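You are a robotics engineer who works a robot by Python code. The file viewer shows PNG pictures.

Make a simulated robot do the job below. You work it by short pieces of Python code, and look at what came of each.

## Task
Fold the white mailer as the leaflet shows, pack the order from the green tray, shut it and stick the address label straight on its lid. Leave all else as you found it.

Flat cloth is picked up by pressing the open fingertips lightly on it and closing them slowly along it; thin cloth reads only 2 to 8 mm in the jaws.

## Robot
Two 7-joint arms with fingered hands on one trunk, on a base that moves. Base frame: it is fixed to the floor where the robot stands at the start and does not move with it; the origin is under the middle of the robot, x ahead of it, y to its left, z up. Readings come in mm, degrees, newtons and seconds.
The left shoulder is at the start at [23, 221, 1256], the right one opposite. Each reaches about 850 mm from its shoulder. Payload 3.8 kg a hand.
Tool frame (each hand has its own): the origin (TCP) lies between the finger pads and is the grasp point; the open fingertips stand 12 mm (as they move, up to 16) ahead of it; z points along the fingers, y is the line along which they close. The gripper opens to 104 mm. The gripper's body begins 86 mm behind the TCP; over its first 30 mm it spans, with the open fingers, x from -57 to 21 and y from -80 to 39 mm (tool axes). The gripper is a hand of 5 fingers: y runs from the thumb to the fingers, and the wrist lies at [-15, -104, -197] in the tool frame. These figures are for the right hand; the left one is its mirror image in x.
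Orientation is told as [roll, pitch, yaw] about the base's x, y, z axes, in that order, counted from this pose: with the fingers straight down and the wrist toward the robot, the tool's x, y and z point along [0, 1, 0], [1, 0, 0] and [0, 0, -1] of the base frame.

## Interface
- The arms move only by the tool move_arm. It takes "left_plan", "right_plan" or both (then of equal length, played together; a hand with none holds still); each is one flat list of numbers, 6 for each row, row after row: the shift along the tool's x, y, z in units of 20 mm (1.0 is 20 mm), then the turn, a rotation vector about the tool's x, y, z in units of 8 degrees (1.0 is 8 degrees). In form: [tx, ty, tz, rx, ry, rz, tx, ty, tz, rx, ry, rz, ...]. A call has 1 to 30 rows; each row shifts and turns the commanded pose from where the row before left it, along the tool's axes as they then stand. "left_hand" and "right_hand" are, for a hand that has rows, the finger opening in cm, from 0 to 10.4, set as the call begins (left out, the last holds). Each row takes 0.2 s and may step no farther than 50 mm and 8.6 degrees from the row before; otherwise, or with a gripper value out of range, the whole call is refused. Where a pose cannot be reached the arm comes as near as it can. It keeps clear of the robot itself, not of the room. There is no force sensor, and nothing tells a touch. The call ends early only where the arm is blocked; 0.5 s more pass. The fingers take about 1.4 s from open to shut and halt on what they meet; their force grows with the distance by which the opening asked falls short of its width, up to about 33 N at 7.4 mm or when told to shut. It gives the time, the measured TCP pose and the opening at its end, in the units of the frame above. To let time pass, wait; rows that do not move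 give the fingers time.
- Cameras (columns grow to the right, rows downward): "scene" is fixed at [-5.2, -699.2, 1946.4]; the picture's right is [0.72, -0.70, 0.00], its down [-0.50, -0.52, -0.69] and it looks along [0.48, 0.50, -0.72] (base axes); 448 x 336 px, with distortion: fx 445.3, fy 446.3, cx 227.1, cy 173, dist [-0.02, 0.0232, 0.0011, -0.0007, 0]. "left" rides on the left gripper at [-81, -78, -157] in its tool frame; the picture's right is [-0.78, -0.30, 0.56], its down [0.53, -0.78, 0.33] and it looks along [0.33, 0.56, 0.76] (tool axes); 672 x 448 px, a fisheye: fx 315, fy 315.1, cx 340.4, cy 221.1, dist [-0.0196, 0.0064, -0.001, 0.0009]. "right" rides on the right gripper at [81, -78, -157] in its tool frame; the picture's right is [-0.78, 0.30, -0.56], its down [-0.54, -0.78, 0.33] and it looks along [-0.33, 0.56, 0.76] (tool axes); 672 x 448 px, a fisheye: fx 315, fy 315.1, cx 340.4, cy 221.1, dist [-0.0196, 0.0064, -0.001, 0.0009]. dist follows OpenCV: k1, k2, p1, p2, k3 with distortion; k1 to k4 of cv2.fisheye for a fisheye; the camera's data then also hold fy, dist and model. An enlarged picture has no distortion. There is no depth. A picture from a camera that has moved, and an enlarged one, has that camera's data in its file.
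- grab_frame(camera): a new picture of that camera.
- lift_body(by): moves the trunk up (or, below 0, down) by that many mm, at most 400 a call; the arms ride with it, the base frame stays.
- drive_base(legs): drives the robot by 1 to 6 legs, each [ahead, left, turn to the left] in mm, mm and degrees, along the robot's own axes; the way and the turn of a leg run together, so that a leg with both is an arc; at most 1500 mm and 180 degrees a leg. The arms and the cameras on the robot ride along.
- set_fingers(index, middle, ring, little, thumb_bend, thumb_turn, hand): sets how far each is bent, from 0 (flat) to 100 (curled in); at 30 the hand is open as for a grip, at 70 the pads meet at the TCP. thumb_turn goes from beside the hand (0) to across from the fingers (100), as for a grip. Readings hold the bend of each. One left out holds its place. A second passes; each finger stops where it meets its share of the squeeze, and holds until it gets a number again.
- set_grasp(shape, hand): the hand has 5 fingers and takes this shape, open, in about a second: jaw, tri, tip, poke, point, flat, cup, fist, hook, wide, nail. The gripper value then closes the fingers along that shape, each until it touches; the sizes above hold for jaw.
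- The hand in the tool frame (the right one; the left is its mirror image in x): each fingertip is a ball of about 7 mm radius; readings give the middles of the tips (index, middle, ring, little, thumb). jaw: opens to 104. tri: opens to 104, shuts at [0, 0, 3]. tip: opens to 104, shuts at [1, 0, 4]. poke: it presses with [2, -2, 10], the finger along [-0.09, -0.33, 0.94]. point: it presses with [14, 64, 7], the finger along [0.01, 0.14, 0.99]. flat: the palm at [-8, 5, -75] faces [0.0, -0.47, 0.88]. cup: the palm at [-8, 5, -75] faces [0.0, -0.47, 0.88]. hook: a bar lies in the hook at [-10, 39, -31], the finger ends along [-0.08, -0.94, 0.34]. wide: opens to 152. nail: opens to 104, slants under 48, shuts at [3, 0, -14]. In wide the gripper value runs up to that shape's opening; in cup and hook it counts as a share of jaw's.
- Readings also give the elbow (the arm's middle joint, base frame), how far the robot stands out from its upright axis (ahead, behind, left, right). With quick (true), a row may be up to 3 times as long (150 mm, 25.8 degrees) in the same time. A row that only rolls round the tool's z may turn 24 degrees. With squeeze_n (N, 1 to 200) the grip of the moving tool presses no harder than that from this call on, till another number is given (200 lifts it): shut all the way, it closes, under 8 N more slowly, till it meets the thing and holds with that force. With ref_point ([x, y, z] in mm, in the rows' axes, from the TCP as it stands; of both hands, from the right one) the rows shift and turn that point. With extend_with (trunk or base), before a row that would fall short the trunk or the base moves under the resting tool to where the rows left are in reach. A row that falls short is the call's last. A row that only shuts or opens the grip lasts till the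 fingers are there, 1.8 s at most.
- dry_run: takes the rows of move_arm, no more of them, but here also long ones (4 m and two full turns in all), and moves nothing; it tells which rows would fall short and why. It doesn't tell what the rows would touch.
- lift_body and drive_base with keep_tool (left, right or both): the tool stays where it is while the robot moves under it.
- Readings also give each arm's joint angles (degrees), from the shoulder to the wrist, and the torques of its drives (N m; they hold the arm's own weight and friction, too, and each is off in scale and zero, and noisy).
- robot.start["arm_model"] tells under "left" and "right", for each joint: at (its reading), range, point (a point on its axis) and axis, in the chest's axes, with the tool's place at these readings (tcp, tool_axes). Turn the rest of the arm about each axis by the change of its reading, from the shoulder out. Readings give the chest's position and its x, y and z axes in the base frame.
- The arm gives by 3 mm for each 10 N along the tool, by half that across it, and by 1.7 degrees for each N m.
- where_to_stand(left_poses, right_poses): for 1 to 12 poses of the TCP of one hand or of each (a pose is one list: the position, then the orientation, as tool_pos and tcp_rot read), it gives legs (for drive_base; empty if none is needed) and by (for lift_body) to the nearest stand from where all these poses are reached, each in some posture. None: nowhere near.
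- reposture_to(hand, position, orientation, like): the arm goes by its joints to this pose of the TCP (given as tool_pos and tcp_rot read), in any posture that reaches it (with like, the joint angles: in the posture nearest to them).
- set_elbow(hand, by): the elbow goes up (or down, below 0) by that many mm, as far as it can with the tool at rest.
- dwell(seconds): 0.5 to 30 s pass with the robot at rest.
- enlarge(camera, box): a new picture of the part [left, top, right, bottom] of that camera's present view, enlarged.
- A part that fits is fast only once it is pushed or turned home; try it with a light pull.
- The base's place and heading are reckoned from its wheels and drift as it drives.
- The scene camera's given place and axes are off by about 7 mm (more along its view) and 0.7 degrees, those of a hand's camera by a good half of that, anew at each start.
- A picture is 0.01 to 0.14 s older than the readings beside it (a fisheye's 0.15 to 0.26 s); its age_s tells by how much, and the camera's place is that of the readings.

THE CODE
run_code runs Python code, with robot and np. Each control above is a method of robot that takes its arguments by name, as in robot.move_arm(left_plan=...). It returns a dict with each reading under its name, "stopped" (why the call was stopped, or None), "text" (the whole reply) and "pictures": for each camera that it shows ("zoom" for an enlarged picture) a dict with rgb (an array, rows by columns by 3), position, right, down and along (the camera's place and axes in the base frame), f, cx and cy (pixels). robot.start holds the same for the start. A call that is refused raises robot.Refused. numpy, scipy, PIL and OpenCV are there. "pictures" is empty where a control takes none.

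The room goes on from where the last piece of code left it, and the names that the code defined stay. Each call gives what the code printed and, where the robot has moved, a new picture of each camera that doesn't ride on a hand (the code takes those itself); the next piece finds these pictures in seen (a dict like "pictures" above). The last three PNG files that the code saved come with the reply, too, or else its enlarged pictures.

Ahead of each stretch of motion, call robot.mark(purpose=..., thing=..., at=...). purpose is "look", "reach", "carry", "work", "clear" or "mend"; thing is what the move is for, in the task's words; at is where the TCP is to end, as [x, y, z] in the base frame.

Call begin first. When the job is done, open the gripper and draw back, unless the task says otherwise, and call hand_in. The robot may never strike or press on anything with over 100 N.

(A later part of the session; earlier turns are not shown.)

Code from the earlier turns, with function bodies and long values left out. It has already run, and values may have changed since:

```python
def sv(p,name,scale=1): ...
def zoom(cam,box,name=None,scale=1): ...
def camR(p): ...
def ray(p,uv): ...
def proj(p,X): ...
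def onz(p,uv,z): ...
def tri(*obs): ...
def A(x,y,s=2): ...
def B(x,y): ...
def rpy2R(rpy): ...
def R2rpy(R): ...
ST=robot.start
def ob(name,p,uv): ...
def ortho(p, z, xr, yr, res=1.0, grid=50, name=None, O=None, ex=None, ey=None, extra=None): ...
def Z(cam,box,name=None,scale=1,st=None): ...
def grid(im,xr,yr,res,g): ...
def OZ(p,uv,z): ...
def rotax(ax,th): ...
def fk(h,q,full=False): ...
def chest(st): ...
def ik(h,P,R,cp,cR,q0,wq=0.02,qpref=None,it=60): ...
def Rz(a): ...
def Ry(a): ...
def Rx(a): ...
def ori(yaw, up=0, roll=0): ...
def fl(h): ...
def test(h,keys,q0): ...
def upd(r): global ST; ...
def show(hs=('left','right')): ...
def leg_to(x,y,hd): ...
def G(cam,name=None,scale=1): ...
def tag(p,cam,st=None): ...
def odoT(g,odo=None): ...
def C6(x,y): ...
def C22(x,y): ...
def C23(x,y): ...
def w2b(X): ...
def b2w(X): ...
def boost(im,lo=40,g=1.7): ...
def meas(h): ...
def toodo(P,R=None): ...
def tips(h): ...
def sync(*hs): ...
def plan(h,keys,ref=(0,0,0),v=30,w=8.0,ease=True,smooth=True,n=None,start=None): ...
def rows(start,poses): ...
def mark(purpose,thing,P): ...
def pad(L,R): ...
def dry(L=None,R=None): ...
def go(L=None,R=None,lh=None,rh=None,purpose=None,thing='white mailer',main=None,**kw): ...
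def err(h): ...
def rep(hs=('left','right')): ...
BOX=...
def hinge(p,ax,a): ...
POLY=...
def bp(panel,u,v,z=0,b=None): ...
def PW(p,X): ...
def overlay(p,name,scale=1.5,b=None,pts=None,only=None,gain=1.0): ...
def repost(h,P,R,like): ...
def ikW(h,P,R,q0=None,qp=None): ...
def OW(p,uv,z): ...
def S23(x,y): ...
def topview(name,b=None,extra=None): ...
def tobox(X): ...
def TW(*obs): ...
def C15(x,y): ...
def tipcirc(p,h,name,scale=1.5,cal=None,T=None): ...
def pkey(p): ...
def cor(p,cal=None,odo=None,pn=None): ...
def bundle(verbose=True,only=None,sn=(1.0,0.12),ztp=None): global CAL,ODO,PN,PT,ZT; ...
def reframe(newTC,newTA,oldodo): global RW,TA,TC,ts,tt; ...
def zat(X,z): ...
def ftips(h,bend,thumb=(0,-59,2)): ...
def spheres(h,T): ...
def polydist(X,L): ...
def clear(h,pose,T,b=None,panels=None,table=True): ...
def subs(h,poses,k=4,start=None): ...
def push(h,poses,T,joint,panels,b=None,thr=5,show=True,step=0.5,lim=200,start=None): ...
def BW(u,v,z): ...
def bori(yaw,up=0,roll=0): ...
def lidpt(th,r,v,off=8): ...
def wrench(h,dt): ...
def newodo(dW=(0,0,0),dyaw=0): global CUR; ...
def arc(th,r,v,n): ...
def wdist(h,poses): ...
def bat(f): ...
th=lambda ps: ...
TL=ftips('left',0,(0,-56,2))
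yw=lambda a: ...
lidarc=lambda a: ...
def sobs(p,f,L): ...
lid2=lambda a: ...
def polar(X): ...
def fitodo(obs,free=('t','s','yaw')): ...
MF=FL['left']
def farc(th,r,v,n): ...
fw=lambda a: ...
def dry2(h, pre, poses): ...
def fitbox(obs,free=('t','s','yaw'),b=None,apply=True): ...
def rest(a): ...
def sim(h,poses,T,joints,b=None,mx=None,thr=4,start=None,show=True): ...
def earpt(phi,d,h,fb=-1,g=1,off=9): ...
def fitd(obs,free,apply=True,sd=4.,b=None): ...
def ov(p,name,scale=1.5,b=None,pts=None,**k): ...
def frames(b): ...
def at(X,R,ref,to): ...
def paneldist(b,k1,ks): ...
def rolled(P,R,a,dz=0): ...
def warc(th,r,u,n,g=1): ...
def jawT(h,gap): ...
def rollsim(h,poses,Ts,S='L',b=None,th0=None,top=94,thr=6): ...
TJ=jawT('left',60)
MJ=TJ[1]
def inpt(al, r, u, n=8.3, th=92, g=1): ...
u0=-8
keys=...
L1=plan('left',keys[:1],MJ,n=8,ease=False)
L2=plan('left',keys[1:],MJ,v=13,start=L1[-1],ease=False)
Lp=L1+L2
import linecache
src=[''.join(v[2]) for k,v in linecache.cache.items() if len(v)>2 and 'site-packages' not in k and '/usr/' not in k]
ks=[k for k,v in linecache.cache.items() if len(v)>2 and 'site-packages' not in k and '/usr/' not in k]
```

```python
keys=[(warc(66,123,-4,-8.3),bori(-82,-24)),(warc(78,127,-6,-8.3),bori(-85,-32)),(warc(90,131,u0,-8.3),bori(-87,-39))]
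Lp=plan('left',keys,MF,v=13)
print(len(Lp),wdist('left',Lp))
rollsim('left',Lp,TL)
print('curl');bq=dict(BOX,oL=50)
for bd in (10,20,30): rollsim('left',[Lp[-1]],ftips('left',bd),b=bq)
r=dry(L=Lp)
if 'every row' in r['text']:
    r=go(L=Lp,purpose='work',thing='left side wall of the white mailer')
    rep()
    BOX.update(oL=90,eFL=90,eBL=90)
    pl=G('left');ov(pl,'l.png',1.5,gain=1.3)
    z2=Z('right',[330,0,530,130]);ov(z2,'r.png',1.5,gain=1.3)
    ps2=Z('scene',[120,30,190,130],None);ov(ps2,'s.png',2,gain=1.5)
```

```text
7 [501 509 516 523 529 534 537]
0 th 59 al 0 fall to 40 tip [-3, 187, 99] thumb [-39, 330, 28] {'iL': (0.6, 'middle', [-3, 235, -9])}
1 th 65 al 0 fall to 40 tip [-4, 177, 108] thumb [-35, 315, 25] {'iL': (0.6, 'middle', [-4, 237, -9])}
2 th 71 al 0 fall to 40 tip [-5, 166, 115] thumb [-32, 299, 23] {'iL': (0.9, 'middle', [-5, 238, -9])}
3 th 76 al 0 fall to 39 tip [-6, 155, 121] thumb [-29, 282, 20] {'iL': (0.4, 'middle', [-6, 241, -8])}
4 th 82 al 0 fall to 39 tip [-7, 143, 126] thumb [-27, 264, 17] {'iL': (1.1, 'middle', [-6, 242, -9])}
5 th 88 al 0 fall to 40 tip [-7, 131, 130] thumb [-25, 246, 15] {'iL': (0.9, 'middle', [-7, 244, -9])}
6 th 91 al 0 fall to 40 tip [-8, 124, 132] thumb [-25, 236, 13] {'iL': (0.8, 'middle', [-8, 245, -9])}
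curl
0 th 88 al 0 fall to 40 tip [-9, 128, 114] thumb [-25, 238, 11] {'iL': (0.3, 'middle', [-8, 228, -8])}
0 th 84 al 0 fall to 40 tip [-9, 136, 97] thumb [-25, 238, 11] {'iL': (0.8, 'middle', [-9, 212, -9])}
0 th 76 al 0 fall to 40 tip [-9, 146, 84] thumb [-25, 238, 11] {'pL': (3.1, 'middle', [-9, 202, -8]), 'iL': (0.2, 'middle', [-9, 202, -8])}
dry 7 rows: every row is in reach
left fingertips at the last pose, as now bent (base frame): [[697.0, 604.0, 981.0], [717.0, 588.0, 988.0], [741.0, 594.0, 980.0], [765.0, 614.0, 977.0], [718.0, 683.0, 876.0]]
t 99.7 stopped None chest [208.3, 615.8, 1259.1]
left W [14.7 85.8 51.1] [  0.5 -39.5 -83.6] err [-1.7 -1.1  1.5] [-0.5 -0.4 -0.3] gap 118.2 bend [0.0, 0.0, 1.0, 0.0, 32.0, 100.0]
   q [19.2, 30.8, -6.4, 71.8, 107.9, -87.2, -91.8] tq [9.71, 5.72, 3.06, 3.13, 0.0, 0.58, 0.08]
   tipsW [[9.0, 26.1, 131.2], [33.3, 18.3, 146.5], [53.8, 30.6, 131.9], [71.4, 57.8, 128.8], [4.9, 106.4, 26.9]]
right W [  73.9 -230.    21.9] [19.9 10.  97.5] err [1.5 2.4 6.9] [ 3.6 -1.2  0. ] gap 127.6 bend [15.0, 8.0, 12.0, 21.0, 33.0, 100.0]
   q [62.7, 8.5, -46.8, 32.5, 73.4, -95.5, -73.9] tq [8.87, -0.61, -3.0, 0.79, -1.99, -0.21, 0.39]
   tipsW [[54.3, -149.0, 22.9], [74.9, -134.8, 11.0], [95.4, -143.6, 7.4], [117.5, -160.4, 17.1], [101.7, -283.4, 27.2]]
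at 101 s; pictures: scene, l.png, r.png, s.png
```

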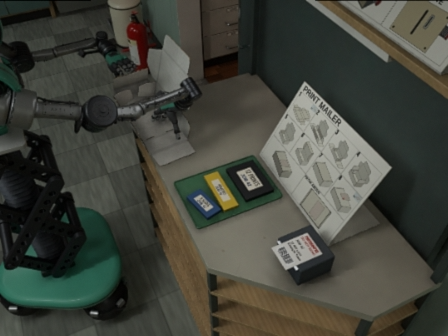

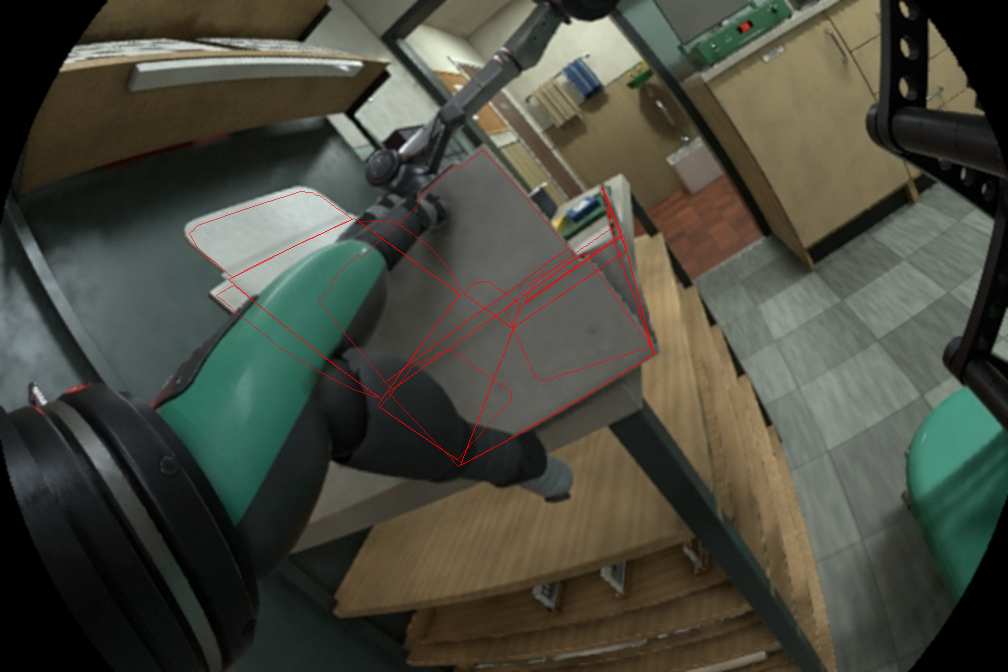

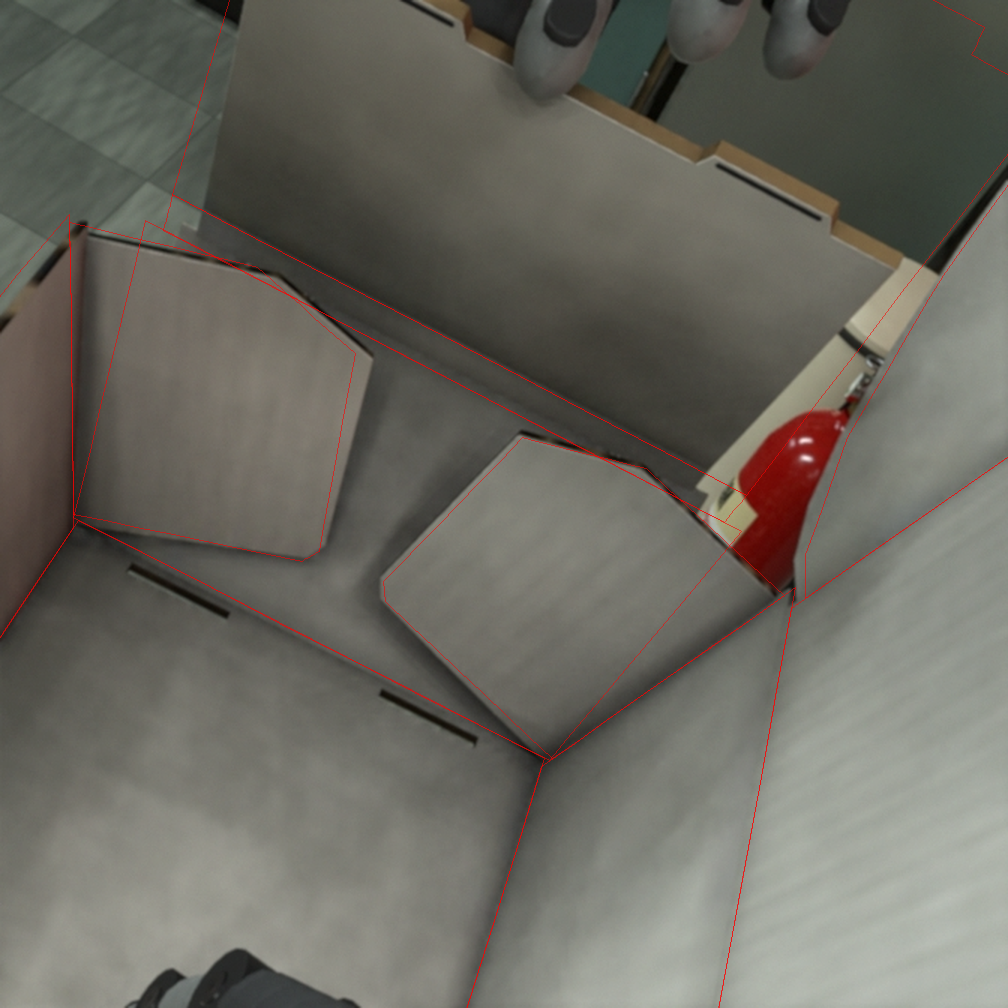

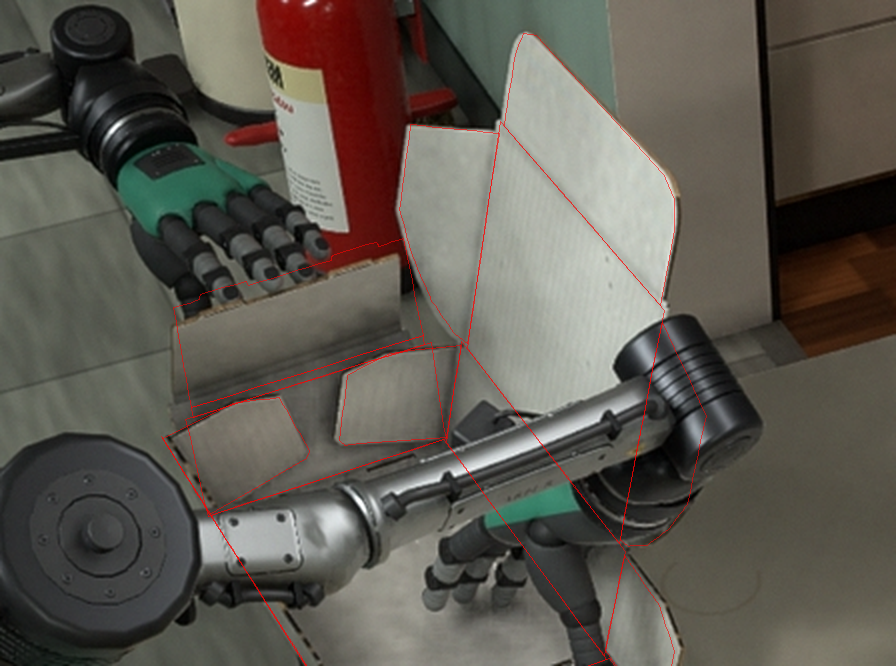

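```python
z4=Z('right',[370,0,520,60],'r.png',1.5)
z1=Z('scene',[128,62,184,104],'s.png',2)
z3=Z('left',[200,70,450,290],'l.png',1.5)
```

```text
at 101 s; pictures: r.png, s.png, l.png
```

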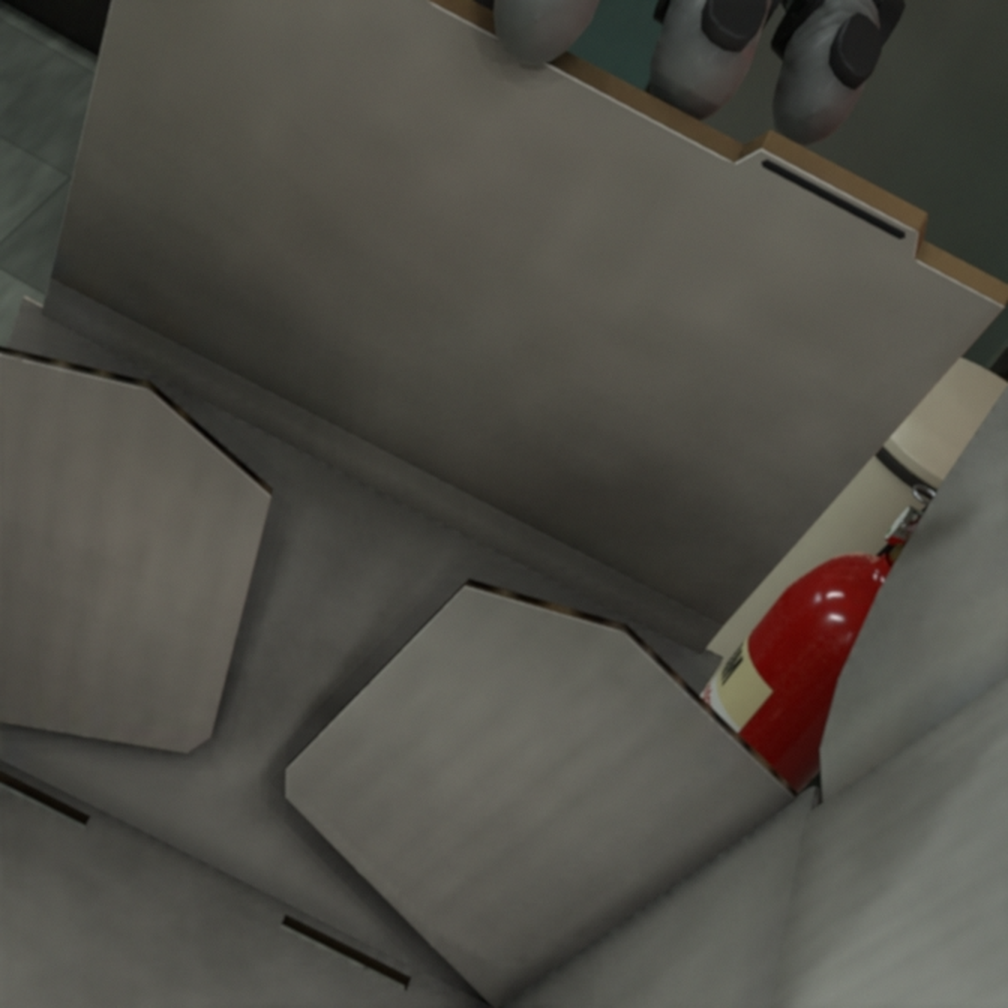

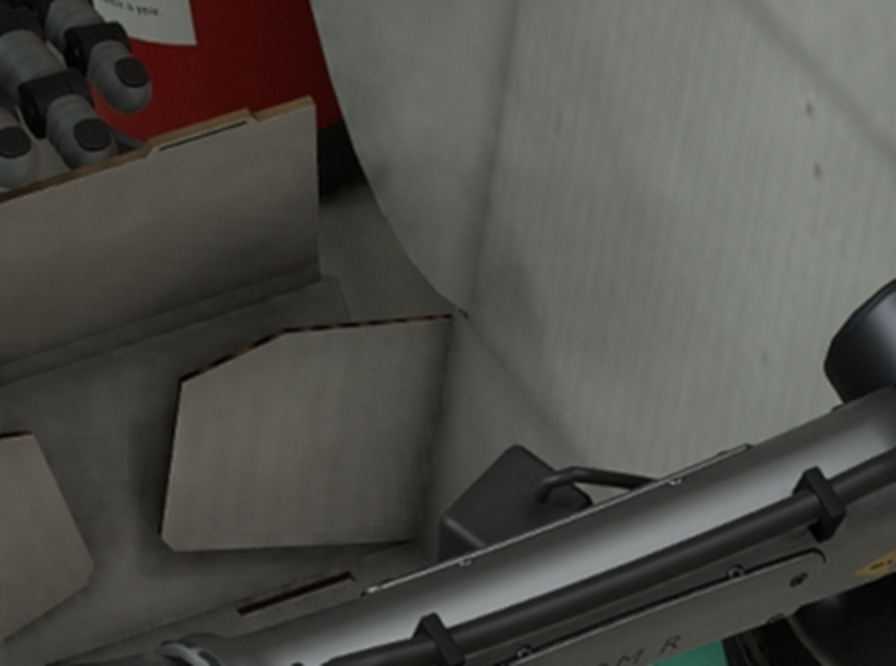

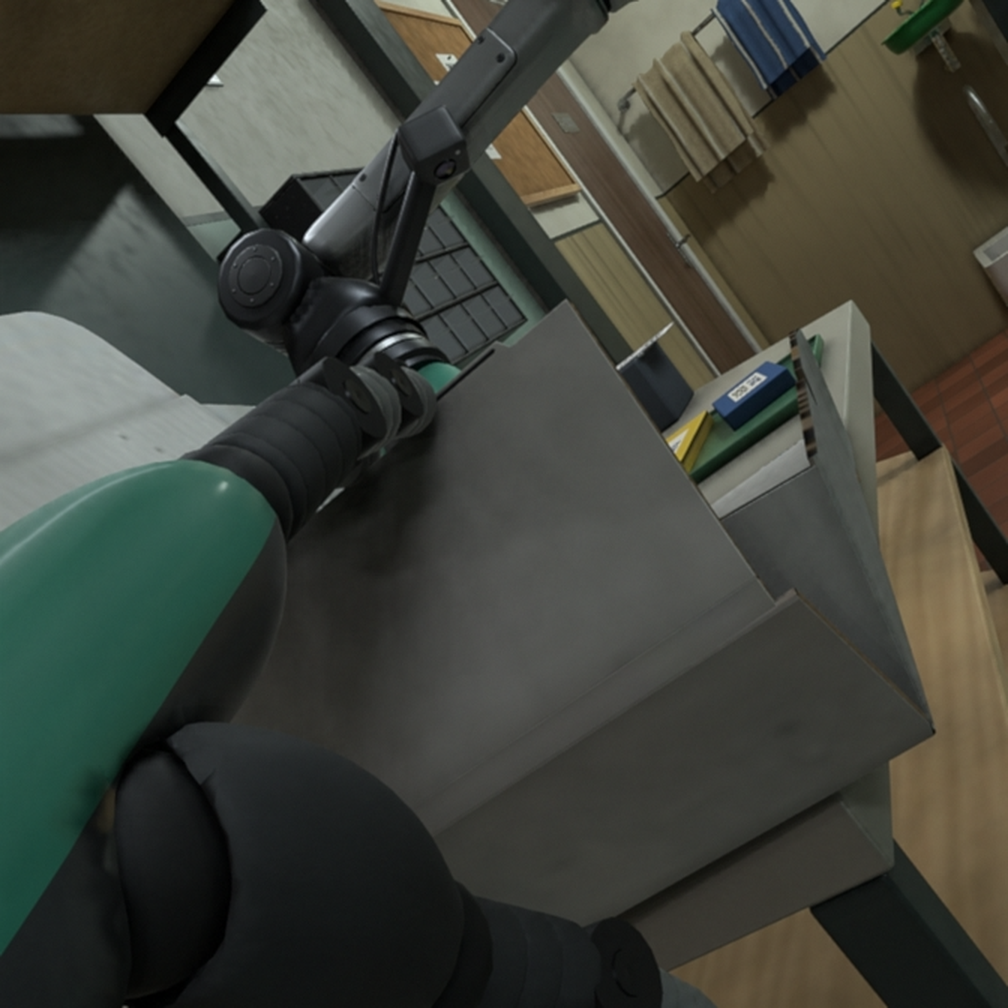

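```python
obs=sobs(z4,C15,[(271,494,'eFL',-126.5,184),(149,383,'eFL',-139.5,159),(468,582,'eBL',126.5,184),(626,626,'eBL',139.5,159),(88,821,'base',-24,110.5),(285,919,'base',24,110.5),(409,984,'base',55,110.5),(1006,298,'iL',69.3,262),(738,156,'iL',25,262),(24,299,'oL',-76.5,188),(722,656,'oL',76.5,188)])
obs+=sobs(z1,A,[(314,101,'iL',69.3,262),(336,277,'oL',76.5,188),(181,379,'eBL',126.5,184),(282,331,'eBL',139.5,159),(34,434,'eFL',-126.5,184),(239,611,'base',24,110.5),(353,576,'base',55,110.5)])
obs+=sobs(z3,C15,[(567,300,'iL',-69.3,262),(796,591,'oL',-76.5,188),(933,731,'oL',-76.5,117.5),(810,463,'F',-144,114)])
b=fitd(obs,('t','s','yaw','F','B','eFL','eBL','oL','pL','iL'),b=dict(BOX,oL=72,pL=15,iL=15))
print(np.round(tobox(bp('iL',0,262))), np.round(tobox(bp('oL',0,188))))
for nm,uv1,uv2 in (('mid',C15(545,12),A(8,160)),('ring',C15(700,68),A(88,140)),('little',C15(815,100),A(125,85))):
    X,e=TW((z4,uv1),(z1,uv2));print(nm,np.round(tobox(X)),e)
P,R=meas('left');print(np.round(tobox(P+TL@R.T)))
ov(z4,'r.png',1.5,gain=1.3,pts=P+TL@R.T)
```

```text
{'t': 52.3, 's': -104.6, 'yaw': 4.6, 'F': 78.9, 'B': 74.3, 'eFL': 83.1, 'eBL': 87.0, 'oL': 56.1, 'pL': 31.0, 'iL': 29.3} hand offsets {'left': array([-0.1, -2. ,  2. ]), 'right': array([-1.2, -6.9,  0. ])} res [1.  1.2 0.4 0.7 0.9 0.8 0.3 0.7 0.6 1.1 0.4 3.  3.6 0.3 0.8 1.2 1.2 0.4 0.6 1.  0.7 0.7]
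[ -0. 126. 126.] [ -0. 156.  60.]
mid [ -6. 138. 129.] [1.3, 1.3]
ring [ 15. 136. 131.] [0.8, 0.8]
little [ 34. 158. 127.] [1.2, 1.2]
[[-31. 134. 131.]
 [ -9. 124. 134.]
 [ 12. 133. 132.]
 [ 34. 159. 125.]
 [-23. 235.  14.]]
at 101 s; pictures: r.png
```

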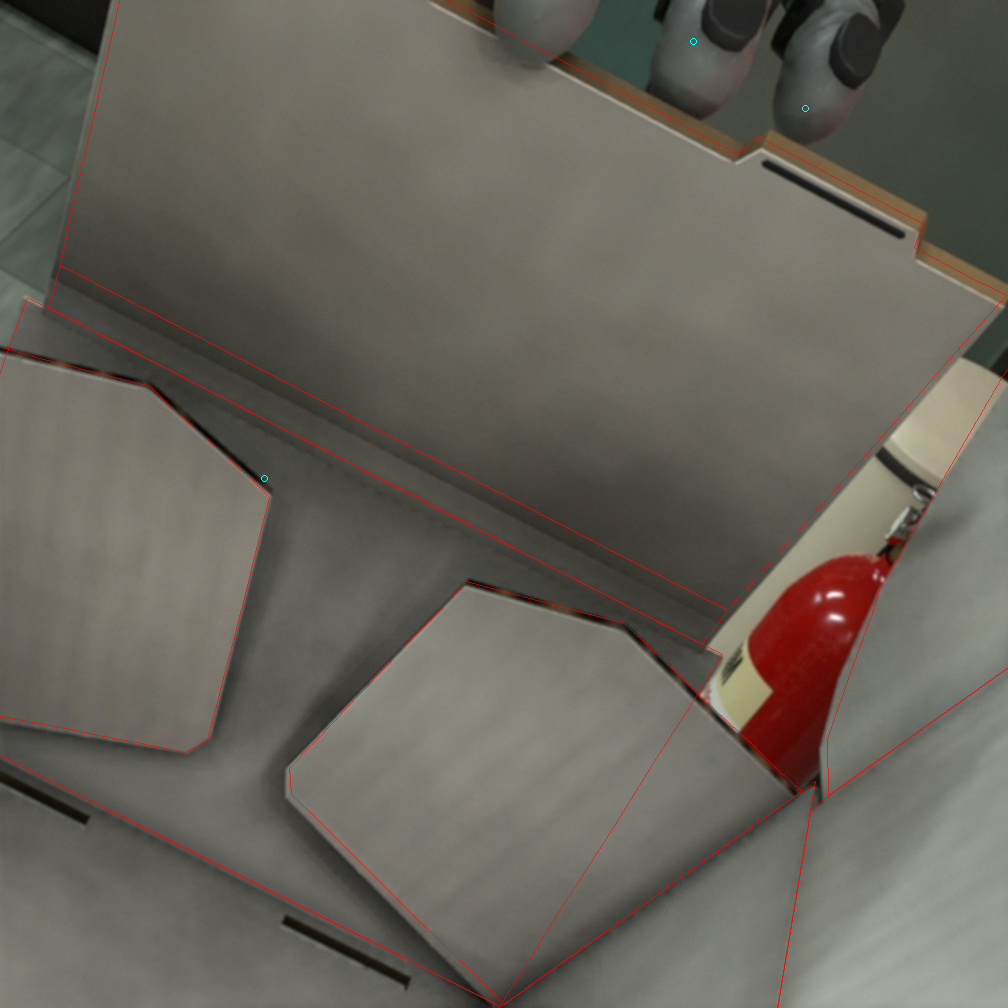

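```python
Lp=plan('left',[(BW(-8,150,139),bori(-88,-44)),(BW(-8,184,141),bori(-88,-50))],MF,v=20)
print(len(Lp),wdist('left',Lp))
bq=dict(BOX,oL=50,pL=20,iL=20)
for bd in (0,10,20,30): print(bd,np.round(tobox(Lp[-1][0]+ftips('left',bd)@Lp[-1][1].T)).astype(int).tolist(),{k:v for k,v in clear('left',Lp[-1],ftips('left',bd),bq).items() if v[0]<20})
r=dry(L=Lp)
if 'every row' in r['text']:
    r=go(L=Lp,purpose='reach',thing='left side wall of the white mailer')
    upd(robot.set_grasp(shape='jaw',hand='left'))
    rep()
    pl=G('left');ov(pl,'l.png',1.5,gain=1.3,b=bq)
    z2=Z('right',[330,0,530,130]);ov(z2,'r.png',1.5,gain=1.3,b=bq)
    ps2=Z('scene',[120,30,190,130],None);ov(ps2,'s.png',2,gain=1.5,b=bq)
    print(ST['left_fingertips'])
```

```text
4 [544 557 570 578]
0 [[-30, 192, 136], [-8, 183, 141], [13, 191, 137], [35, 216, 125], [-22, 272, 0]] {'iL': (12.8, 'middle', [-8, 271, -19])}
10 [[-29, 190, 119], [-8, 183, 122], [11, 190, 122], [33, 215, 117], [-22, 272, 0]] {'iL': (10.9, 'middle', [-8, 252, -19])}
20 [[-27, 191, 103], [-8, 187, 105], [10, 193, 106], [28, 214, 110], [-22, 272, 0]] {'iL': (15.2, 'middle', [-8, 235, -23])}
30 [[-25, 195, 90], [-8, 195, 89], [9, 198, 92], [24, 215, 103], [-22, 272, 0]] {}
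dry 4 rows: every row is in reach
left fingertips at the last pose, as now bent (base frame): [[710.0, 661.0, 989.0], [731.0, 648.0, 1003.0], [754.0, 650.0, 987.0], [778.0, 669.0, 979.0], [727.0, 719.0, 868.0]]
t 103.1 stopped None chest [208.7, 615.8, 1259.0]
left W [ 12.7 125.7  46.6] [  0.  -50.  -83.3] err [-0.  -2.5 -0.2] [ 0.  -0.   0.1] gap 97.1 bend [29.0, 29.0, 26.0, 25.0, 33.0, 100.0]
   q [23.4, 29.7, -2.8, 55.2, 114.6, -97.7, -101.3] tq [10.51, 7.1, 3.43, 4.3, 0.99, 0.08, 0.0]
   tipsW [[12.3, 84.9, 91.6], [28.8, 85.4, 90.5], [45.7, 87.8, 98.0], [59.5, 107.8, 105.9], [7.8, 161.1, 0.6]]
right W [  75.3 -228.9   21.7] [19.8 10.  97.6] err [2.9 3.5 6.7] [ 3.6 -1.3  0.1] gap 127.9 bend [15.0, 8.0, 13.0, 21.0, 33.0, 100.0]
   q [62.7, 8.5, -46.8, 32.5, 73.4, -95.6, -73.9] tq [8.82, 0.81, -2.95, 0.73, -2.19, -0.06, 0.4]
   tipsW [[55.5, -147.9, 22.7], [76.1, -133.7, 10.8], [96.2, -143.0, 6.6], [118.8, -159.2, 17.0], [103.2, -282.2, 27.1]]
[[-5.2, 60.5, 2.1], [11.2, 60.5, 3.9], [28.3, 66.1, -1.2], [44.3, 60.4, -20.3], [-0.7, -58.2, 2.2]]
at 104 s; pictures: scene, l.png, r.png, s.png
```

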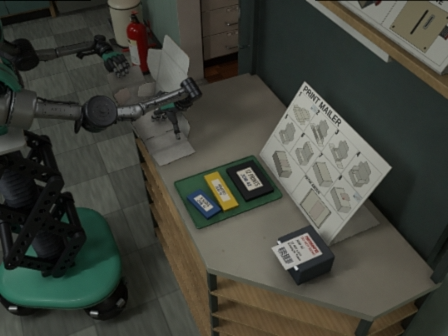

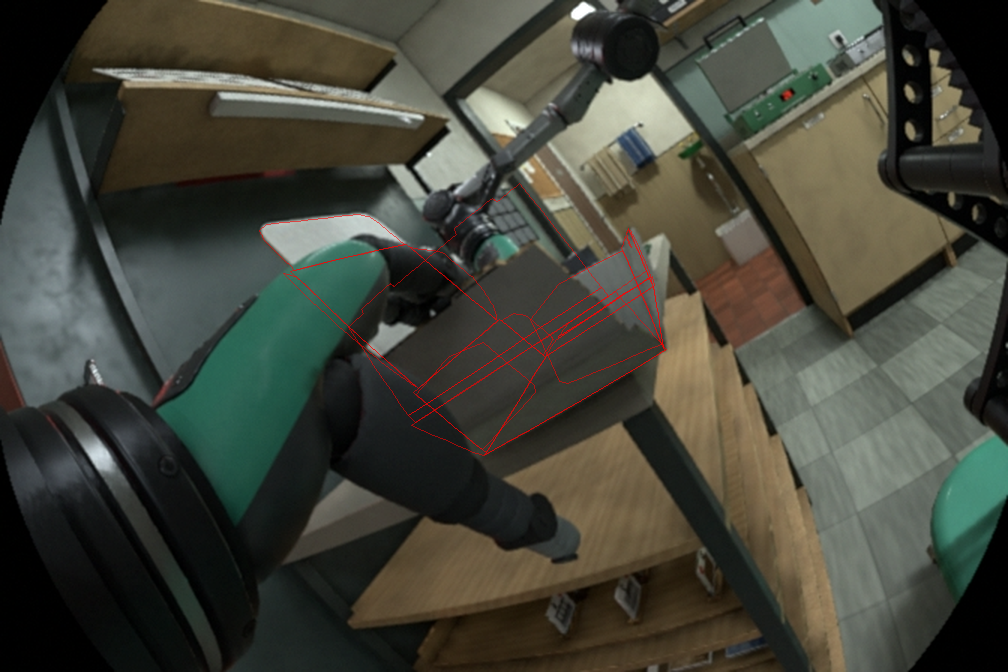

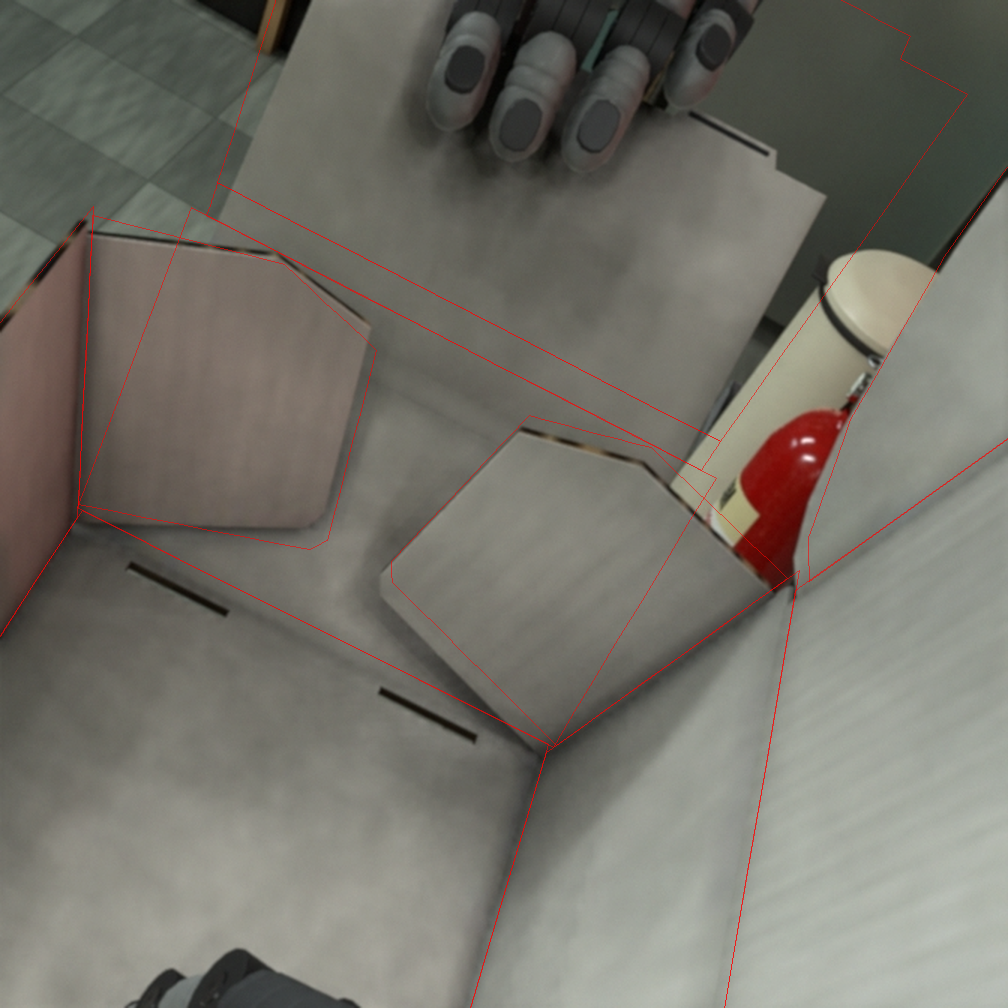

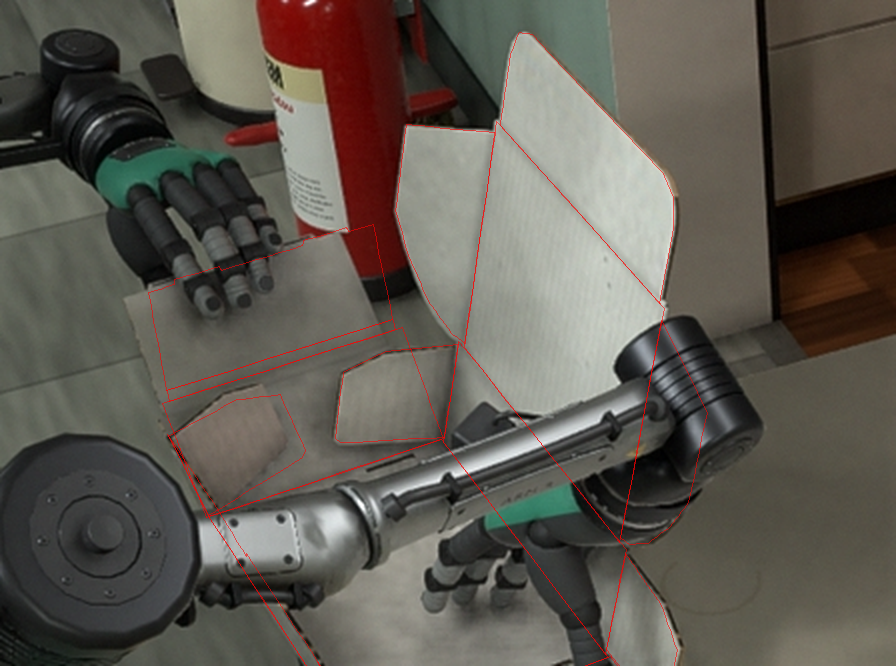

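```python
z3=Z('left',[230,110,470,350],'l.png',1.5)
obs=sobs(z2,C15,[(369,325,'eFL',-126.5,184),(276,255,'eFL',-139.5,159),(85,221,'F',-144,114),(521,429,'eBL',126.5,184),(642,462,'eBL',139.5,159),(129,566,'base',-55,110.5),(227,613,'base',-24,110.5),(380,690,'base',24,110.5),(476,739,'base',55,110.5),(826,196,'iL',69.3,262),(670,484,'oL',76.5,188)])
obs+=sobs(ps2,A,[(345,231,'iL',69.3,262),(124,300,'iL',-69.3,262),(343,374,'eBL',126.5,184),(262,385,'eFL',-126.5,184),(366,471,'base',24,110.5),(413,456,'base',55,110.5),(405,125,'wL',263,166),(396,209,'wL',209,166)])
obs+=sobs(pl,C15,[(535,243,'iL',-69.3,262),(666,349,'oL',-76.5,117.5),(631,228,'F',-144,114)])
b=fitd(obs,('t','s','yaw','F','B','eFL','eBL','oL','pL','iL'),b=dict(BOX,oL=38,pL=10,iL=10))
print(np.round(tobox(bp('iL',0,262))), np.round(tobox(bp('oL',0,188))))
ov(z3,'l2.png',1.5,gain=1.5)
TO=jawT('left',104)
print(np.round(tobox(tips('left'))),{k:v for k,v in clear('left',meas('left'),TO).items() if v[0]<20})
```

```text
{'t': 51.8, 's': -104.5, 'yaw': 5.0, 'F': 78.0, 'B': 73.9, 'eFL': 71.6, 'eBL': 88.4, 'oL': 36.4, 'pL': -65.0, 'iL': 81.6} hand offsets {'left': array([ 0.9, -7.8, -0.2]), 'right': array([-1.8, -6.1,  2.5])} res [ 0.4  0.5  1.2  0.3  0.3  0.7  0.6  0.7  1.2  0.4  9.2  1.3  1.3  0.1  0.5  0.3  0.2  0.3  0.8  0.8  0.8 10.4]
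[  0. 219.  94.] [ -0. 173.  43.]
[[-23. 192.  92.]
 [ -6. 191.  90.]
 [ 11. 192.  98.]
 [ 26. 211. 106.]
 [-21. 268.   1.]] {'iL': (-1.7, 'index', [-25, 269, 7])}
at 104 s; pictures: l.png, l2.png
```

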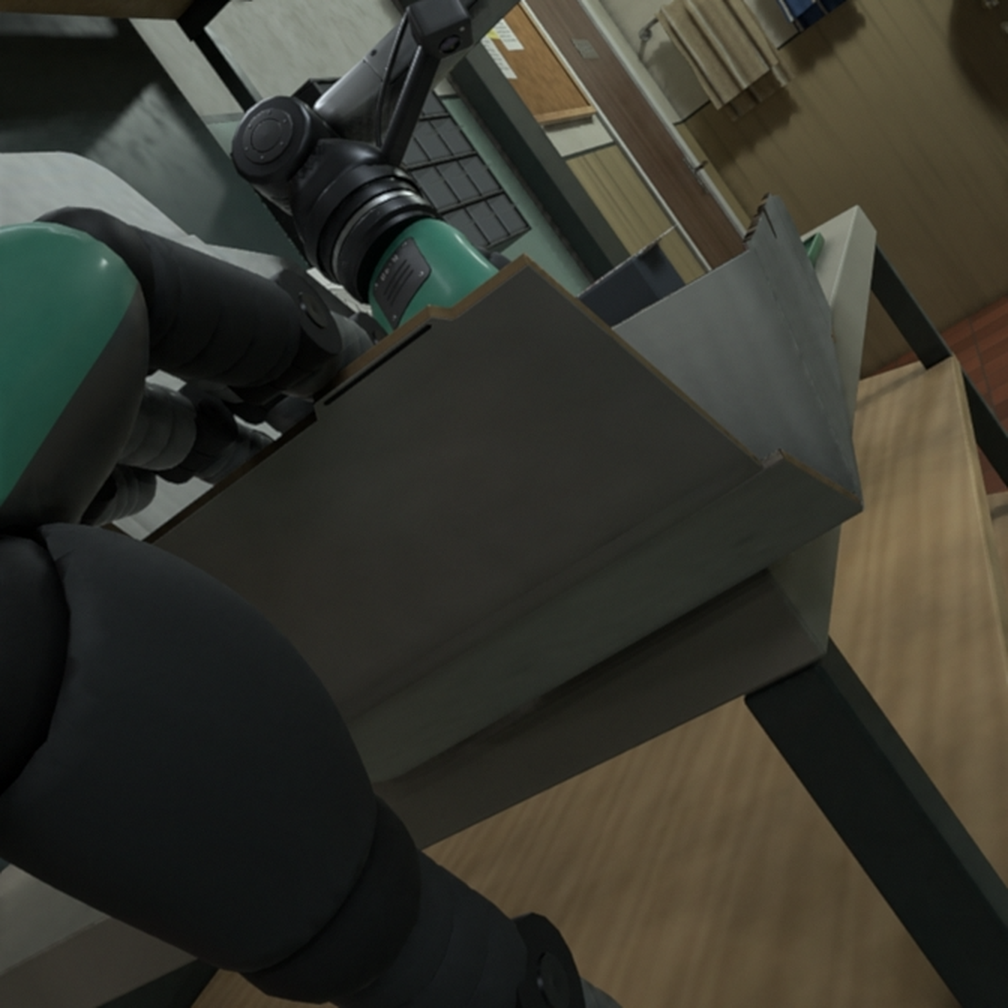

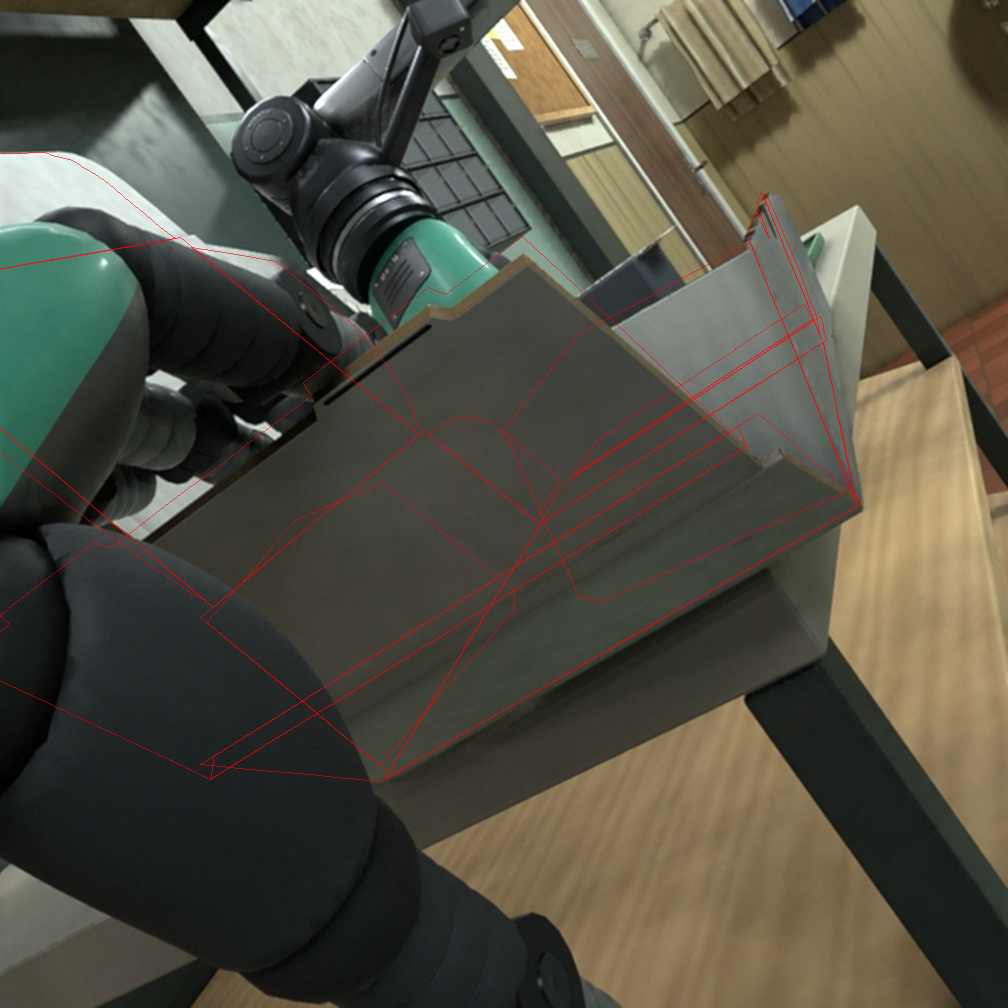

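```python
_fr3=frames
def frames(b):
    b=dict(b)
    for S in 'LR':
        if b.get('a'+S) is not None: b['p'+S]=b['i'+S]=b['a'+S]/2
    return _fr3(b)
obs=[o for o in obs if not (o[0] is z2 and o[2]=='oL') and o[0] is not pl]
obs+=sobs(z3,C15,[(527,257,'iL',-69.3,262),(782,451,'oL',-76.5,188),(861,507,'oL',-76.5,117.5),(753,248,'F',-144,114),(314,416,'iL',-25,262)])
BOX.update(aL=20,oL=33)
b=fitd(obs,('t','s','yaw','F','B','eFL','eBL','oL','aL'))
print(np.round(tobox(bp('iL',0,262))), np.round(tobox(bp('oL',0,188))))
ov(z3,'l2.png',1.5,gain=1.5)
print(np.round(tobox(tips('left'))),{k:v for k,v in clear('left',meas('left'),TO).items() if v[0]<20})
```

```text
{'t': 51.7, 's': -105.4, 'yaw': 4.8, 'F': 78.1, 'B': 74.1, 'eFL': 70.6, 'eBL': 87.3, 'oL': 30.2, 'aL': 20.4} hand offsets {'left': array([ 0.1, -4.1,  2. ]), 'right': array([-1.8, -6.4,  2.6])} res [0.1 0.4 0.7 0.2 0.1 0.9 1.  0.6 0.6 0.8 2.1 3.  0.2 0.4 0.7 0.7 0.5 0.9 0.4 1.2 2.  2.3 0.7]
[  0. 225.  93.] [ -0. 177.  37.]
[[-23. 193.  92.]
 [ -7. 192.  90.]
 [ 10. 193.  98.]
 [ 26. 212. 106.]
 [-21. 269.   1.]] {'iL': (0.5, 'little', [24, 270, 8])}
at 104 s; pictures: l2.png
```

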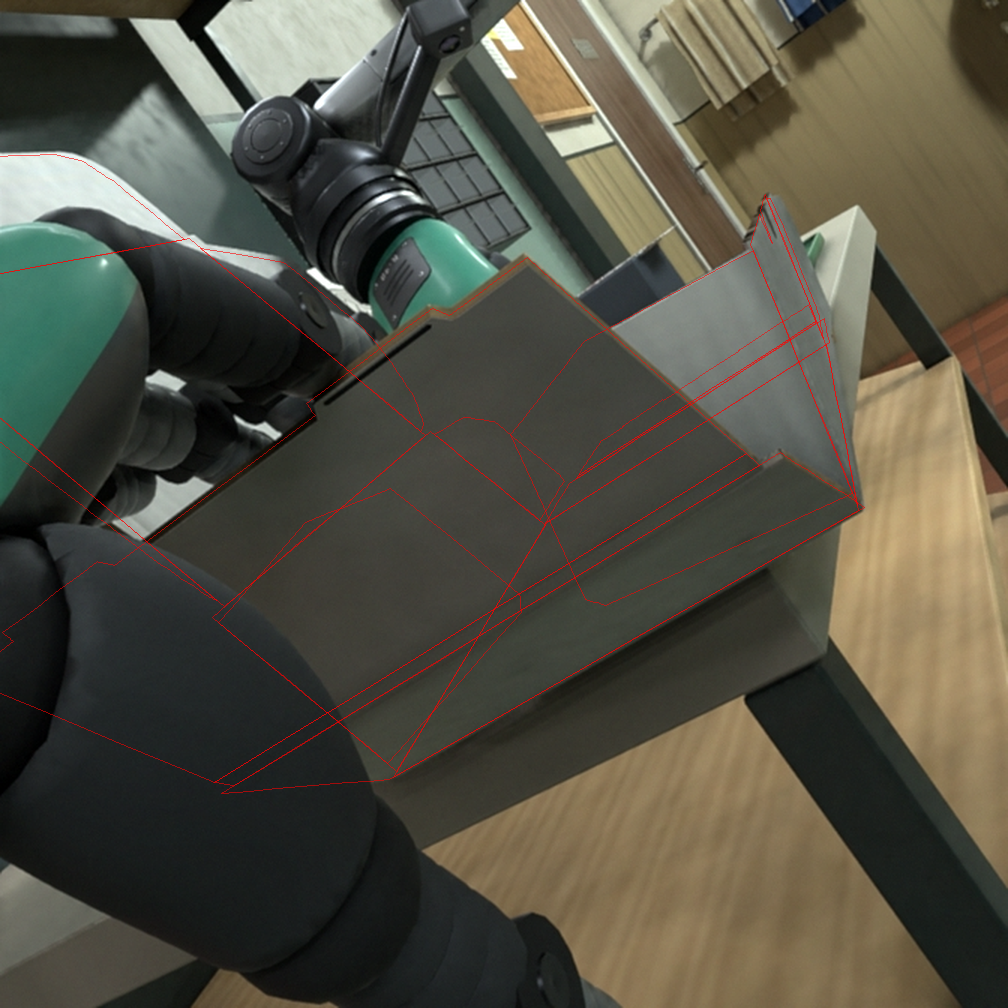

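```python
def wsim(h,poses,Ts,S='L',b=None,th0=40,al0=30,share=0.0,thr=6,show=True):
    # the thumb raises the outer wall, the fingers fold the inner panel; share: how much the wall follows the fingers
    b=dict(b or BOX);o,a='o'+S,'a'+S;b[o]=th0;b[a]=al0;pan=[o,'p'+S,'i'+S];amax=al0
    prev=None
    for k,ps in enumerate(poses):
        T=Ts[k] if isinstance(Ts,list) else Ts
        for q,last in (subs(h,[ps],3,prev) if prev else [(ps,True)]):
            Sx,N=spheres(h,T);X=q[0]+Sx[:,:3]@q[1].T;fg=N!='thumb'
            def cl(b,sel):
                F=frames(b);return min((polydist((X[sel]-F[z][:3,3])@F[z][:3,:3],POLY[z])-Sx[sel,3]-0.75).min() for z in pan)
            n=0
            while cl(b,~fg)<0 and n<60: b[o]+=0.5;n+=1
            n=0
            while cl(b,fg)<0 and n<90:
                b[a]+=1;n+=1
                if b[o]<92: b[o]+=share
            amax=max(amax,b[a])
            while n==0 and b[a]>max(al0,0.45*amax) and cl(dict(b,**{a:b[a]-1}),fg)>0: b[a]-=1
        prev=ps
        c=clear(h,ps,T,b)
        if show: print(k,'th',round(b[o]),'al',round(b[a]),'tip',np.round(tobox(ps[0]+ps[1]@T[1])).astype(int).tolist(),'thumb',np.round(tobox(ps[0]+ps[1]@T[4])).astype(int).tolist(),{q:v for q,v in c.items() if v[0]<thr},'ears',round(paneldist(b,'i'+S,['eF'+S,'eB'+S])))
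    return b
TJ=jawT('left',46);MJ=TJ[1]
u0=-8
MO=TO[1]
K1=[(BW(u0,200,124),bori(-88,-47)),(BW(u0,226,133),bori(-88,-46))]
L1=plan('left',K1,MO,v=22)
K2=[(BW(u0,238,104),bori(-88,-48)),(BW(u0,226,78),bori(-88,-50)),(BW(u0,196,84),bori(-88,-53)),(BW(u0,165,94),bori(-88,-56)),(BW(u0,135,90),bori(-88,-56)),(BW(u0,119,96),bori(-88,-55)),(BW(u0,102,101),bori(-88,-52)),(BW(u0,85,100),bori(-88,-45))]
L2=plan('left',K2,MJ,v=16,start=L1[-1])
print(len(L1),len(L2),wdist('left',L1+L2))
print([np.round(tobox(p+r@MJ)).tolist() for p,r in L1])
for th0,al0,sh in ((40,30,0),(33,20,0.5)):
    print(th0,al0,sh);wsim('left',L2,TJ,th0=th0,al0=al0,share=sh,b=dict(BOX,eFL=90))
r=dry(L=L1+L2)
```

```text
4 13 [570 556 554 557 561 568 575 573 569 565 561 558 556 549 538 524 515]
[[-8.0, 215.0, 79.0], [-8.0, 217.0, 99.0], [-9.0, 234.0, 111.0], [-9.0, 245.0, 112.0]]
40 30 0
0 th 40 al 30 tip [-8, 239, 106] thumb [-21, 281, 63] {} ears 58
1 th 40 al 30 tip [-8, 232, 93] thumb [-20, 273, 48] {} ears 58
2 th 40 al 30 tip [-8, 226, 79] thumb [-20, 266, 33] {} ears 58
3 th 40 al 30 tip [-8, 211, 80] thumb [-20, 250, 33] {} ears 58
4 th 40 al 30 tip [-8, 196, 84] thumb [-20, 234, 36] {'iL': (0.8, 'middle', [-8, 262, -10])} ears 58
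5 th 40 al 50 tip [-8, 182, 89] thumb [-20, 218, 40] {'iL': (0.1, 'index', [-25, 228, -8])} ears 57
6 th 40 al 69 tip [-8, 167, 94] thumb [-20, 203, 44] {'iL': (0.2, 'index', [-25, 232, -8])} ears 49
7 th 40 al 87 tip [-8, 152, 93] thumb [-20, 187, 43] {'iL': (0.0, 'index', [-25, 235, -8])} ears 34
8 th 42 al 100 tip [-8, 137, 90] thumb [-20, 172, 40] {'oL': (0.5, 'thumb', [-20, 182, -9]), 'pL': (3.3, 'thumb', [-20, 177, -3]), 'iL': (0.1, 'index', [-25, 238, -8])} ears 20
9 th 54 al 96 tip [-8, 122, 94] thumb [-20, 158, 45] {'oL': (0.2, 'thumb', [-20, 175, -8]), 'iL': (0.5, 'index', [-25, 236, -9])} ears 15
10 th 68 al 84 tip [-8, 108, 100] thumb [-20, 145, 52] {'oL': (0.0, 'thumb', [-20, 173, -8]), 'iL': (0.7, 'index', [-25, 233, -9])} ears 13
11 th 81 al 74 tip [-8, 93, 101] thumb [-20, 134, 56] {'oL': (0.2, 'thumb', [-20, 172, -8]), 'iL': (0.3, 'index', [-25, 231, -8])} ears 9
12 th 87 al 70 tip [-8, 84, 100] thumb [-20, 128, 58] {'oL': (0.2, 'thumb', [-20, 172, -8]), 'iL': (0.1, 'index', [-25, 231, -8])} ears 2
33 20 0.5
0 th 33 al 20 tip [-8, 239, 106] thumb [-21, 281, 63] {} ears 64
1 th 33 al 20 tip [-8, 232, 93] thumb [-20, 273, 48] {'iL': (2.6, 'index', [-25, 266, -11])} ears 64
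2 th 33 al 20 tip [-8, 226, 79] thumb [-20, 266, 33] {'iL': (1.3, 'middle', [-8, 267, -9])} ears 64
3 th 36 al 26 tip [-8, 211, 80] thumb [-20, 250, 33] {'iL': (1.0, 'middle', [-8, 263, -10])} ears 62
4 th 39 al 32 tip [-8, 196, 84] thumb [-20, 234, 36] {'iL': (0.9, 'middle', [-8, 262, -11])} ears 59
5 th 44 al 42 tip [-8, 182, 89] thumb [-20, 218, 40] {'iL': (1.1, 'index', [-25, 225, -9])} ears 54
6 th 49 al 52 tip [-8, 167, 94] thumb [-20, 203, 44] {'iL': (0.6, 'index', [-25, 224, -9])} ears 47
7 th 55 al 64 tip [-8, 152, 93] thumb [-20, 187, 43] {'iL': (0.1, 'index', [-25, 218, -8])} ears 35
8 th 62 al 79 tip [-8, 137, 90] thumb [-20, 172, 40] {'iL': (0.5, 'index', [-25, 213, -9])} ears 20
9 th 66 al 85 tip [-8, 122, 94] thumb [-20, 158, 45] {'iL': (0.8, 'index', [-25, 222, -9])} ears 15
10 th 68 al 84 tip [-8, 108, 100] thumb [-20, 145, 52] {'oL': (0.0, 'thumb', [-20, 173, -8]), 'iL': (0.7, 'index', [-25, 233, -9])} ears 13
11 th 81 al 74 tip [-8, 93, 101] thumb [-20, 134, 56] {'oL': (0.2, 'thumb', [-20, 172, -8]), 'iL': (0.3, 'index', [-25, 231, -8])} ears 9
12 th 87 al 70 tip [-8, 84, 100] thumb [-20, 128, 58] {'oL': (0.2, 'thumb', [-20, 172, -8]), 'iL': (0.1, 'index', [-25, 231, -8])} ears 2
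dry 17 rows: every row is in reach
left fingertips at the last pose, as now bent (base frame): [[685.0, 536.0, 969.0], [701.0, 530.0, 971.0], [718.0, 529.0, 974.0], [736.0, 541.0, 986.0], [708.0, 617.0, 889.0]]
at 104 s; pictures: scene
```

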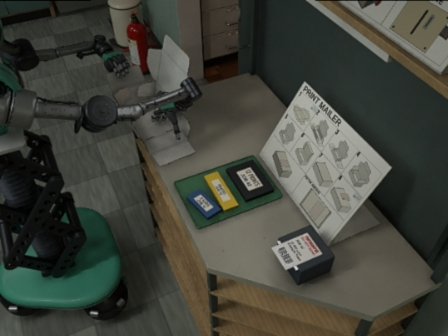

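```python
r=go(L=L1,purpose='mend',thing='left side wall of the white mailer')
z3=Z('left',[230,110,470,350]);z2=Z('right',[330,0,530,130]);ps2=Z('scene',[120,30,190,130])
bq=dict(BOX,oL=40,aL=28)
ov(z3,'l.png',1.5,gain=1.5,b=bq);ov(z2,'r.png',1.5,gain=1.3,b=bq);ov(ps2,'s.png',2,gain=1.5,b=bq)
print(np.round(tobox(tips('left'))))
```

```text
[[-27. 225. 133.]
 [ -9. 225. 133.]
 [  7. 229. 136.]
 [ 22. 245. 148.]
 [-22. 309.  49.]]
at 105 s; pictures: scene, l.png, r.png, s.png
```

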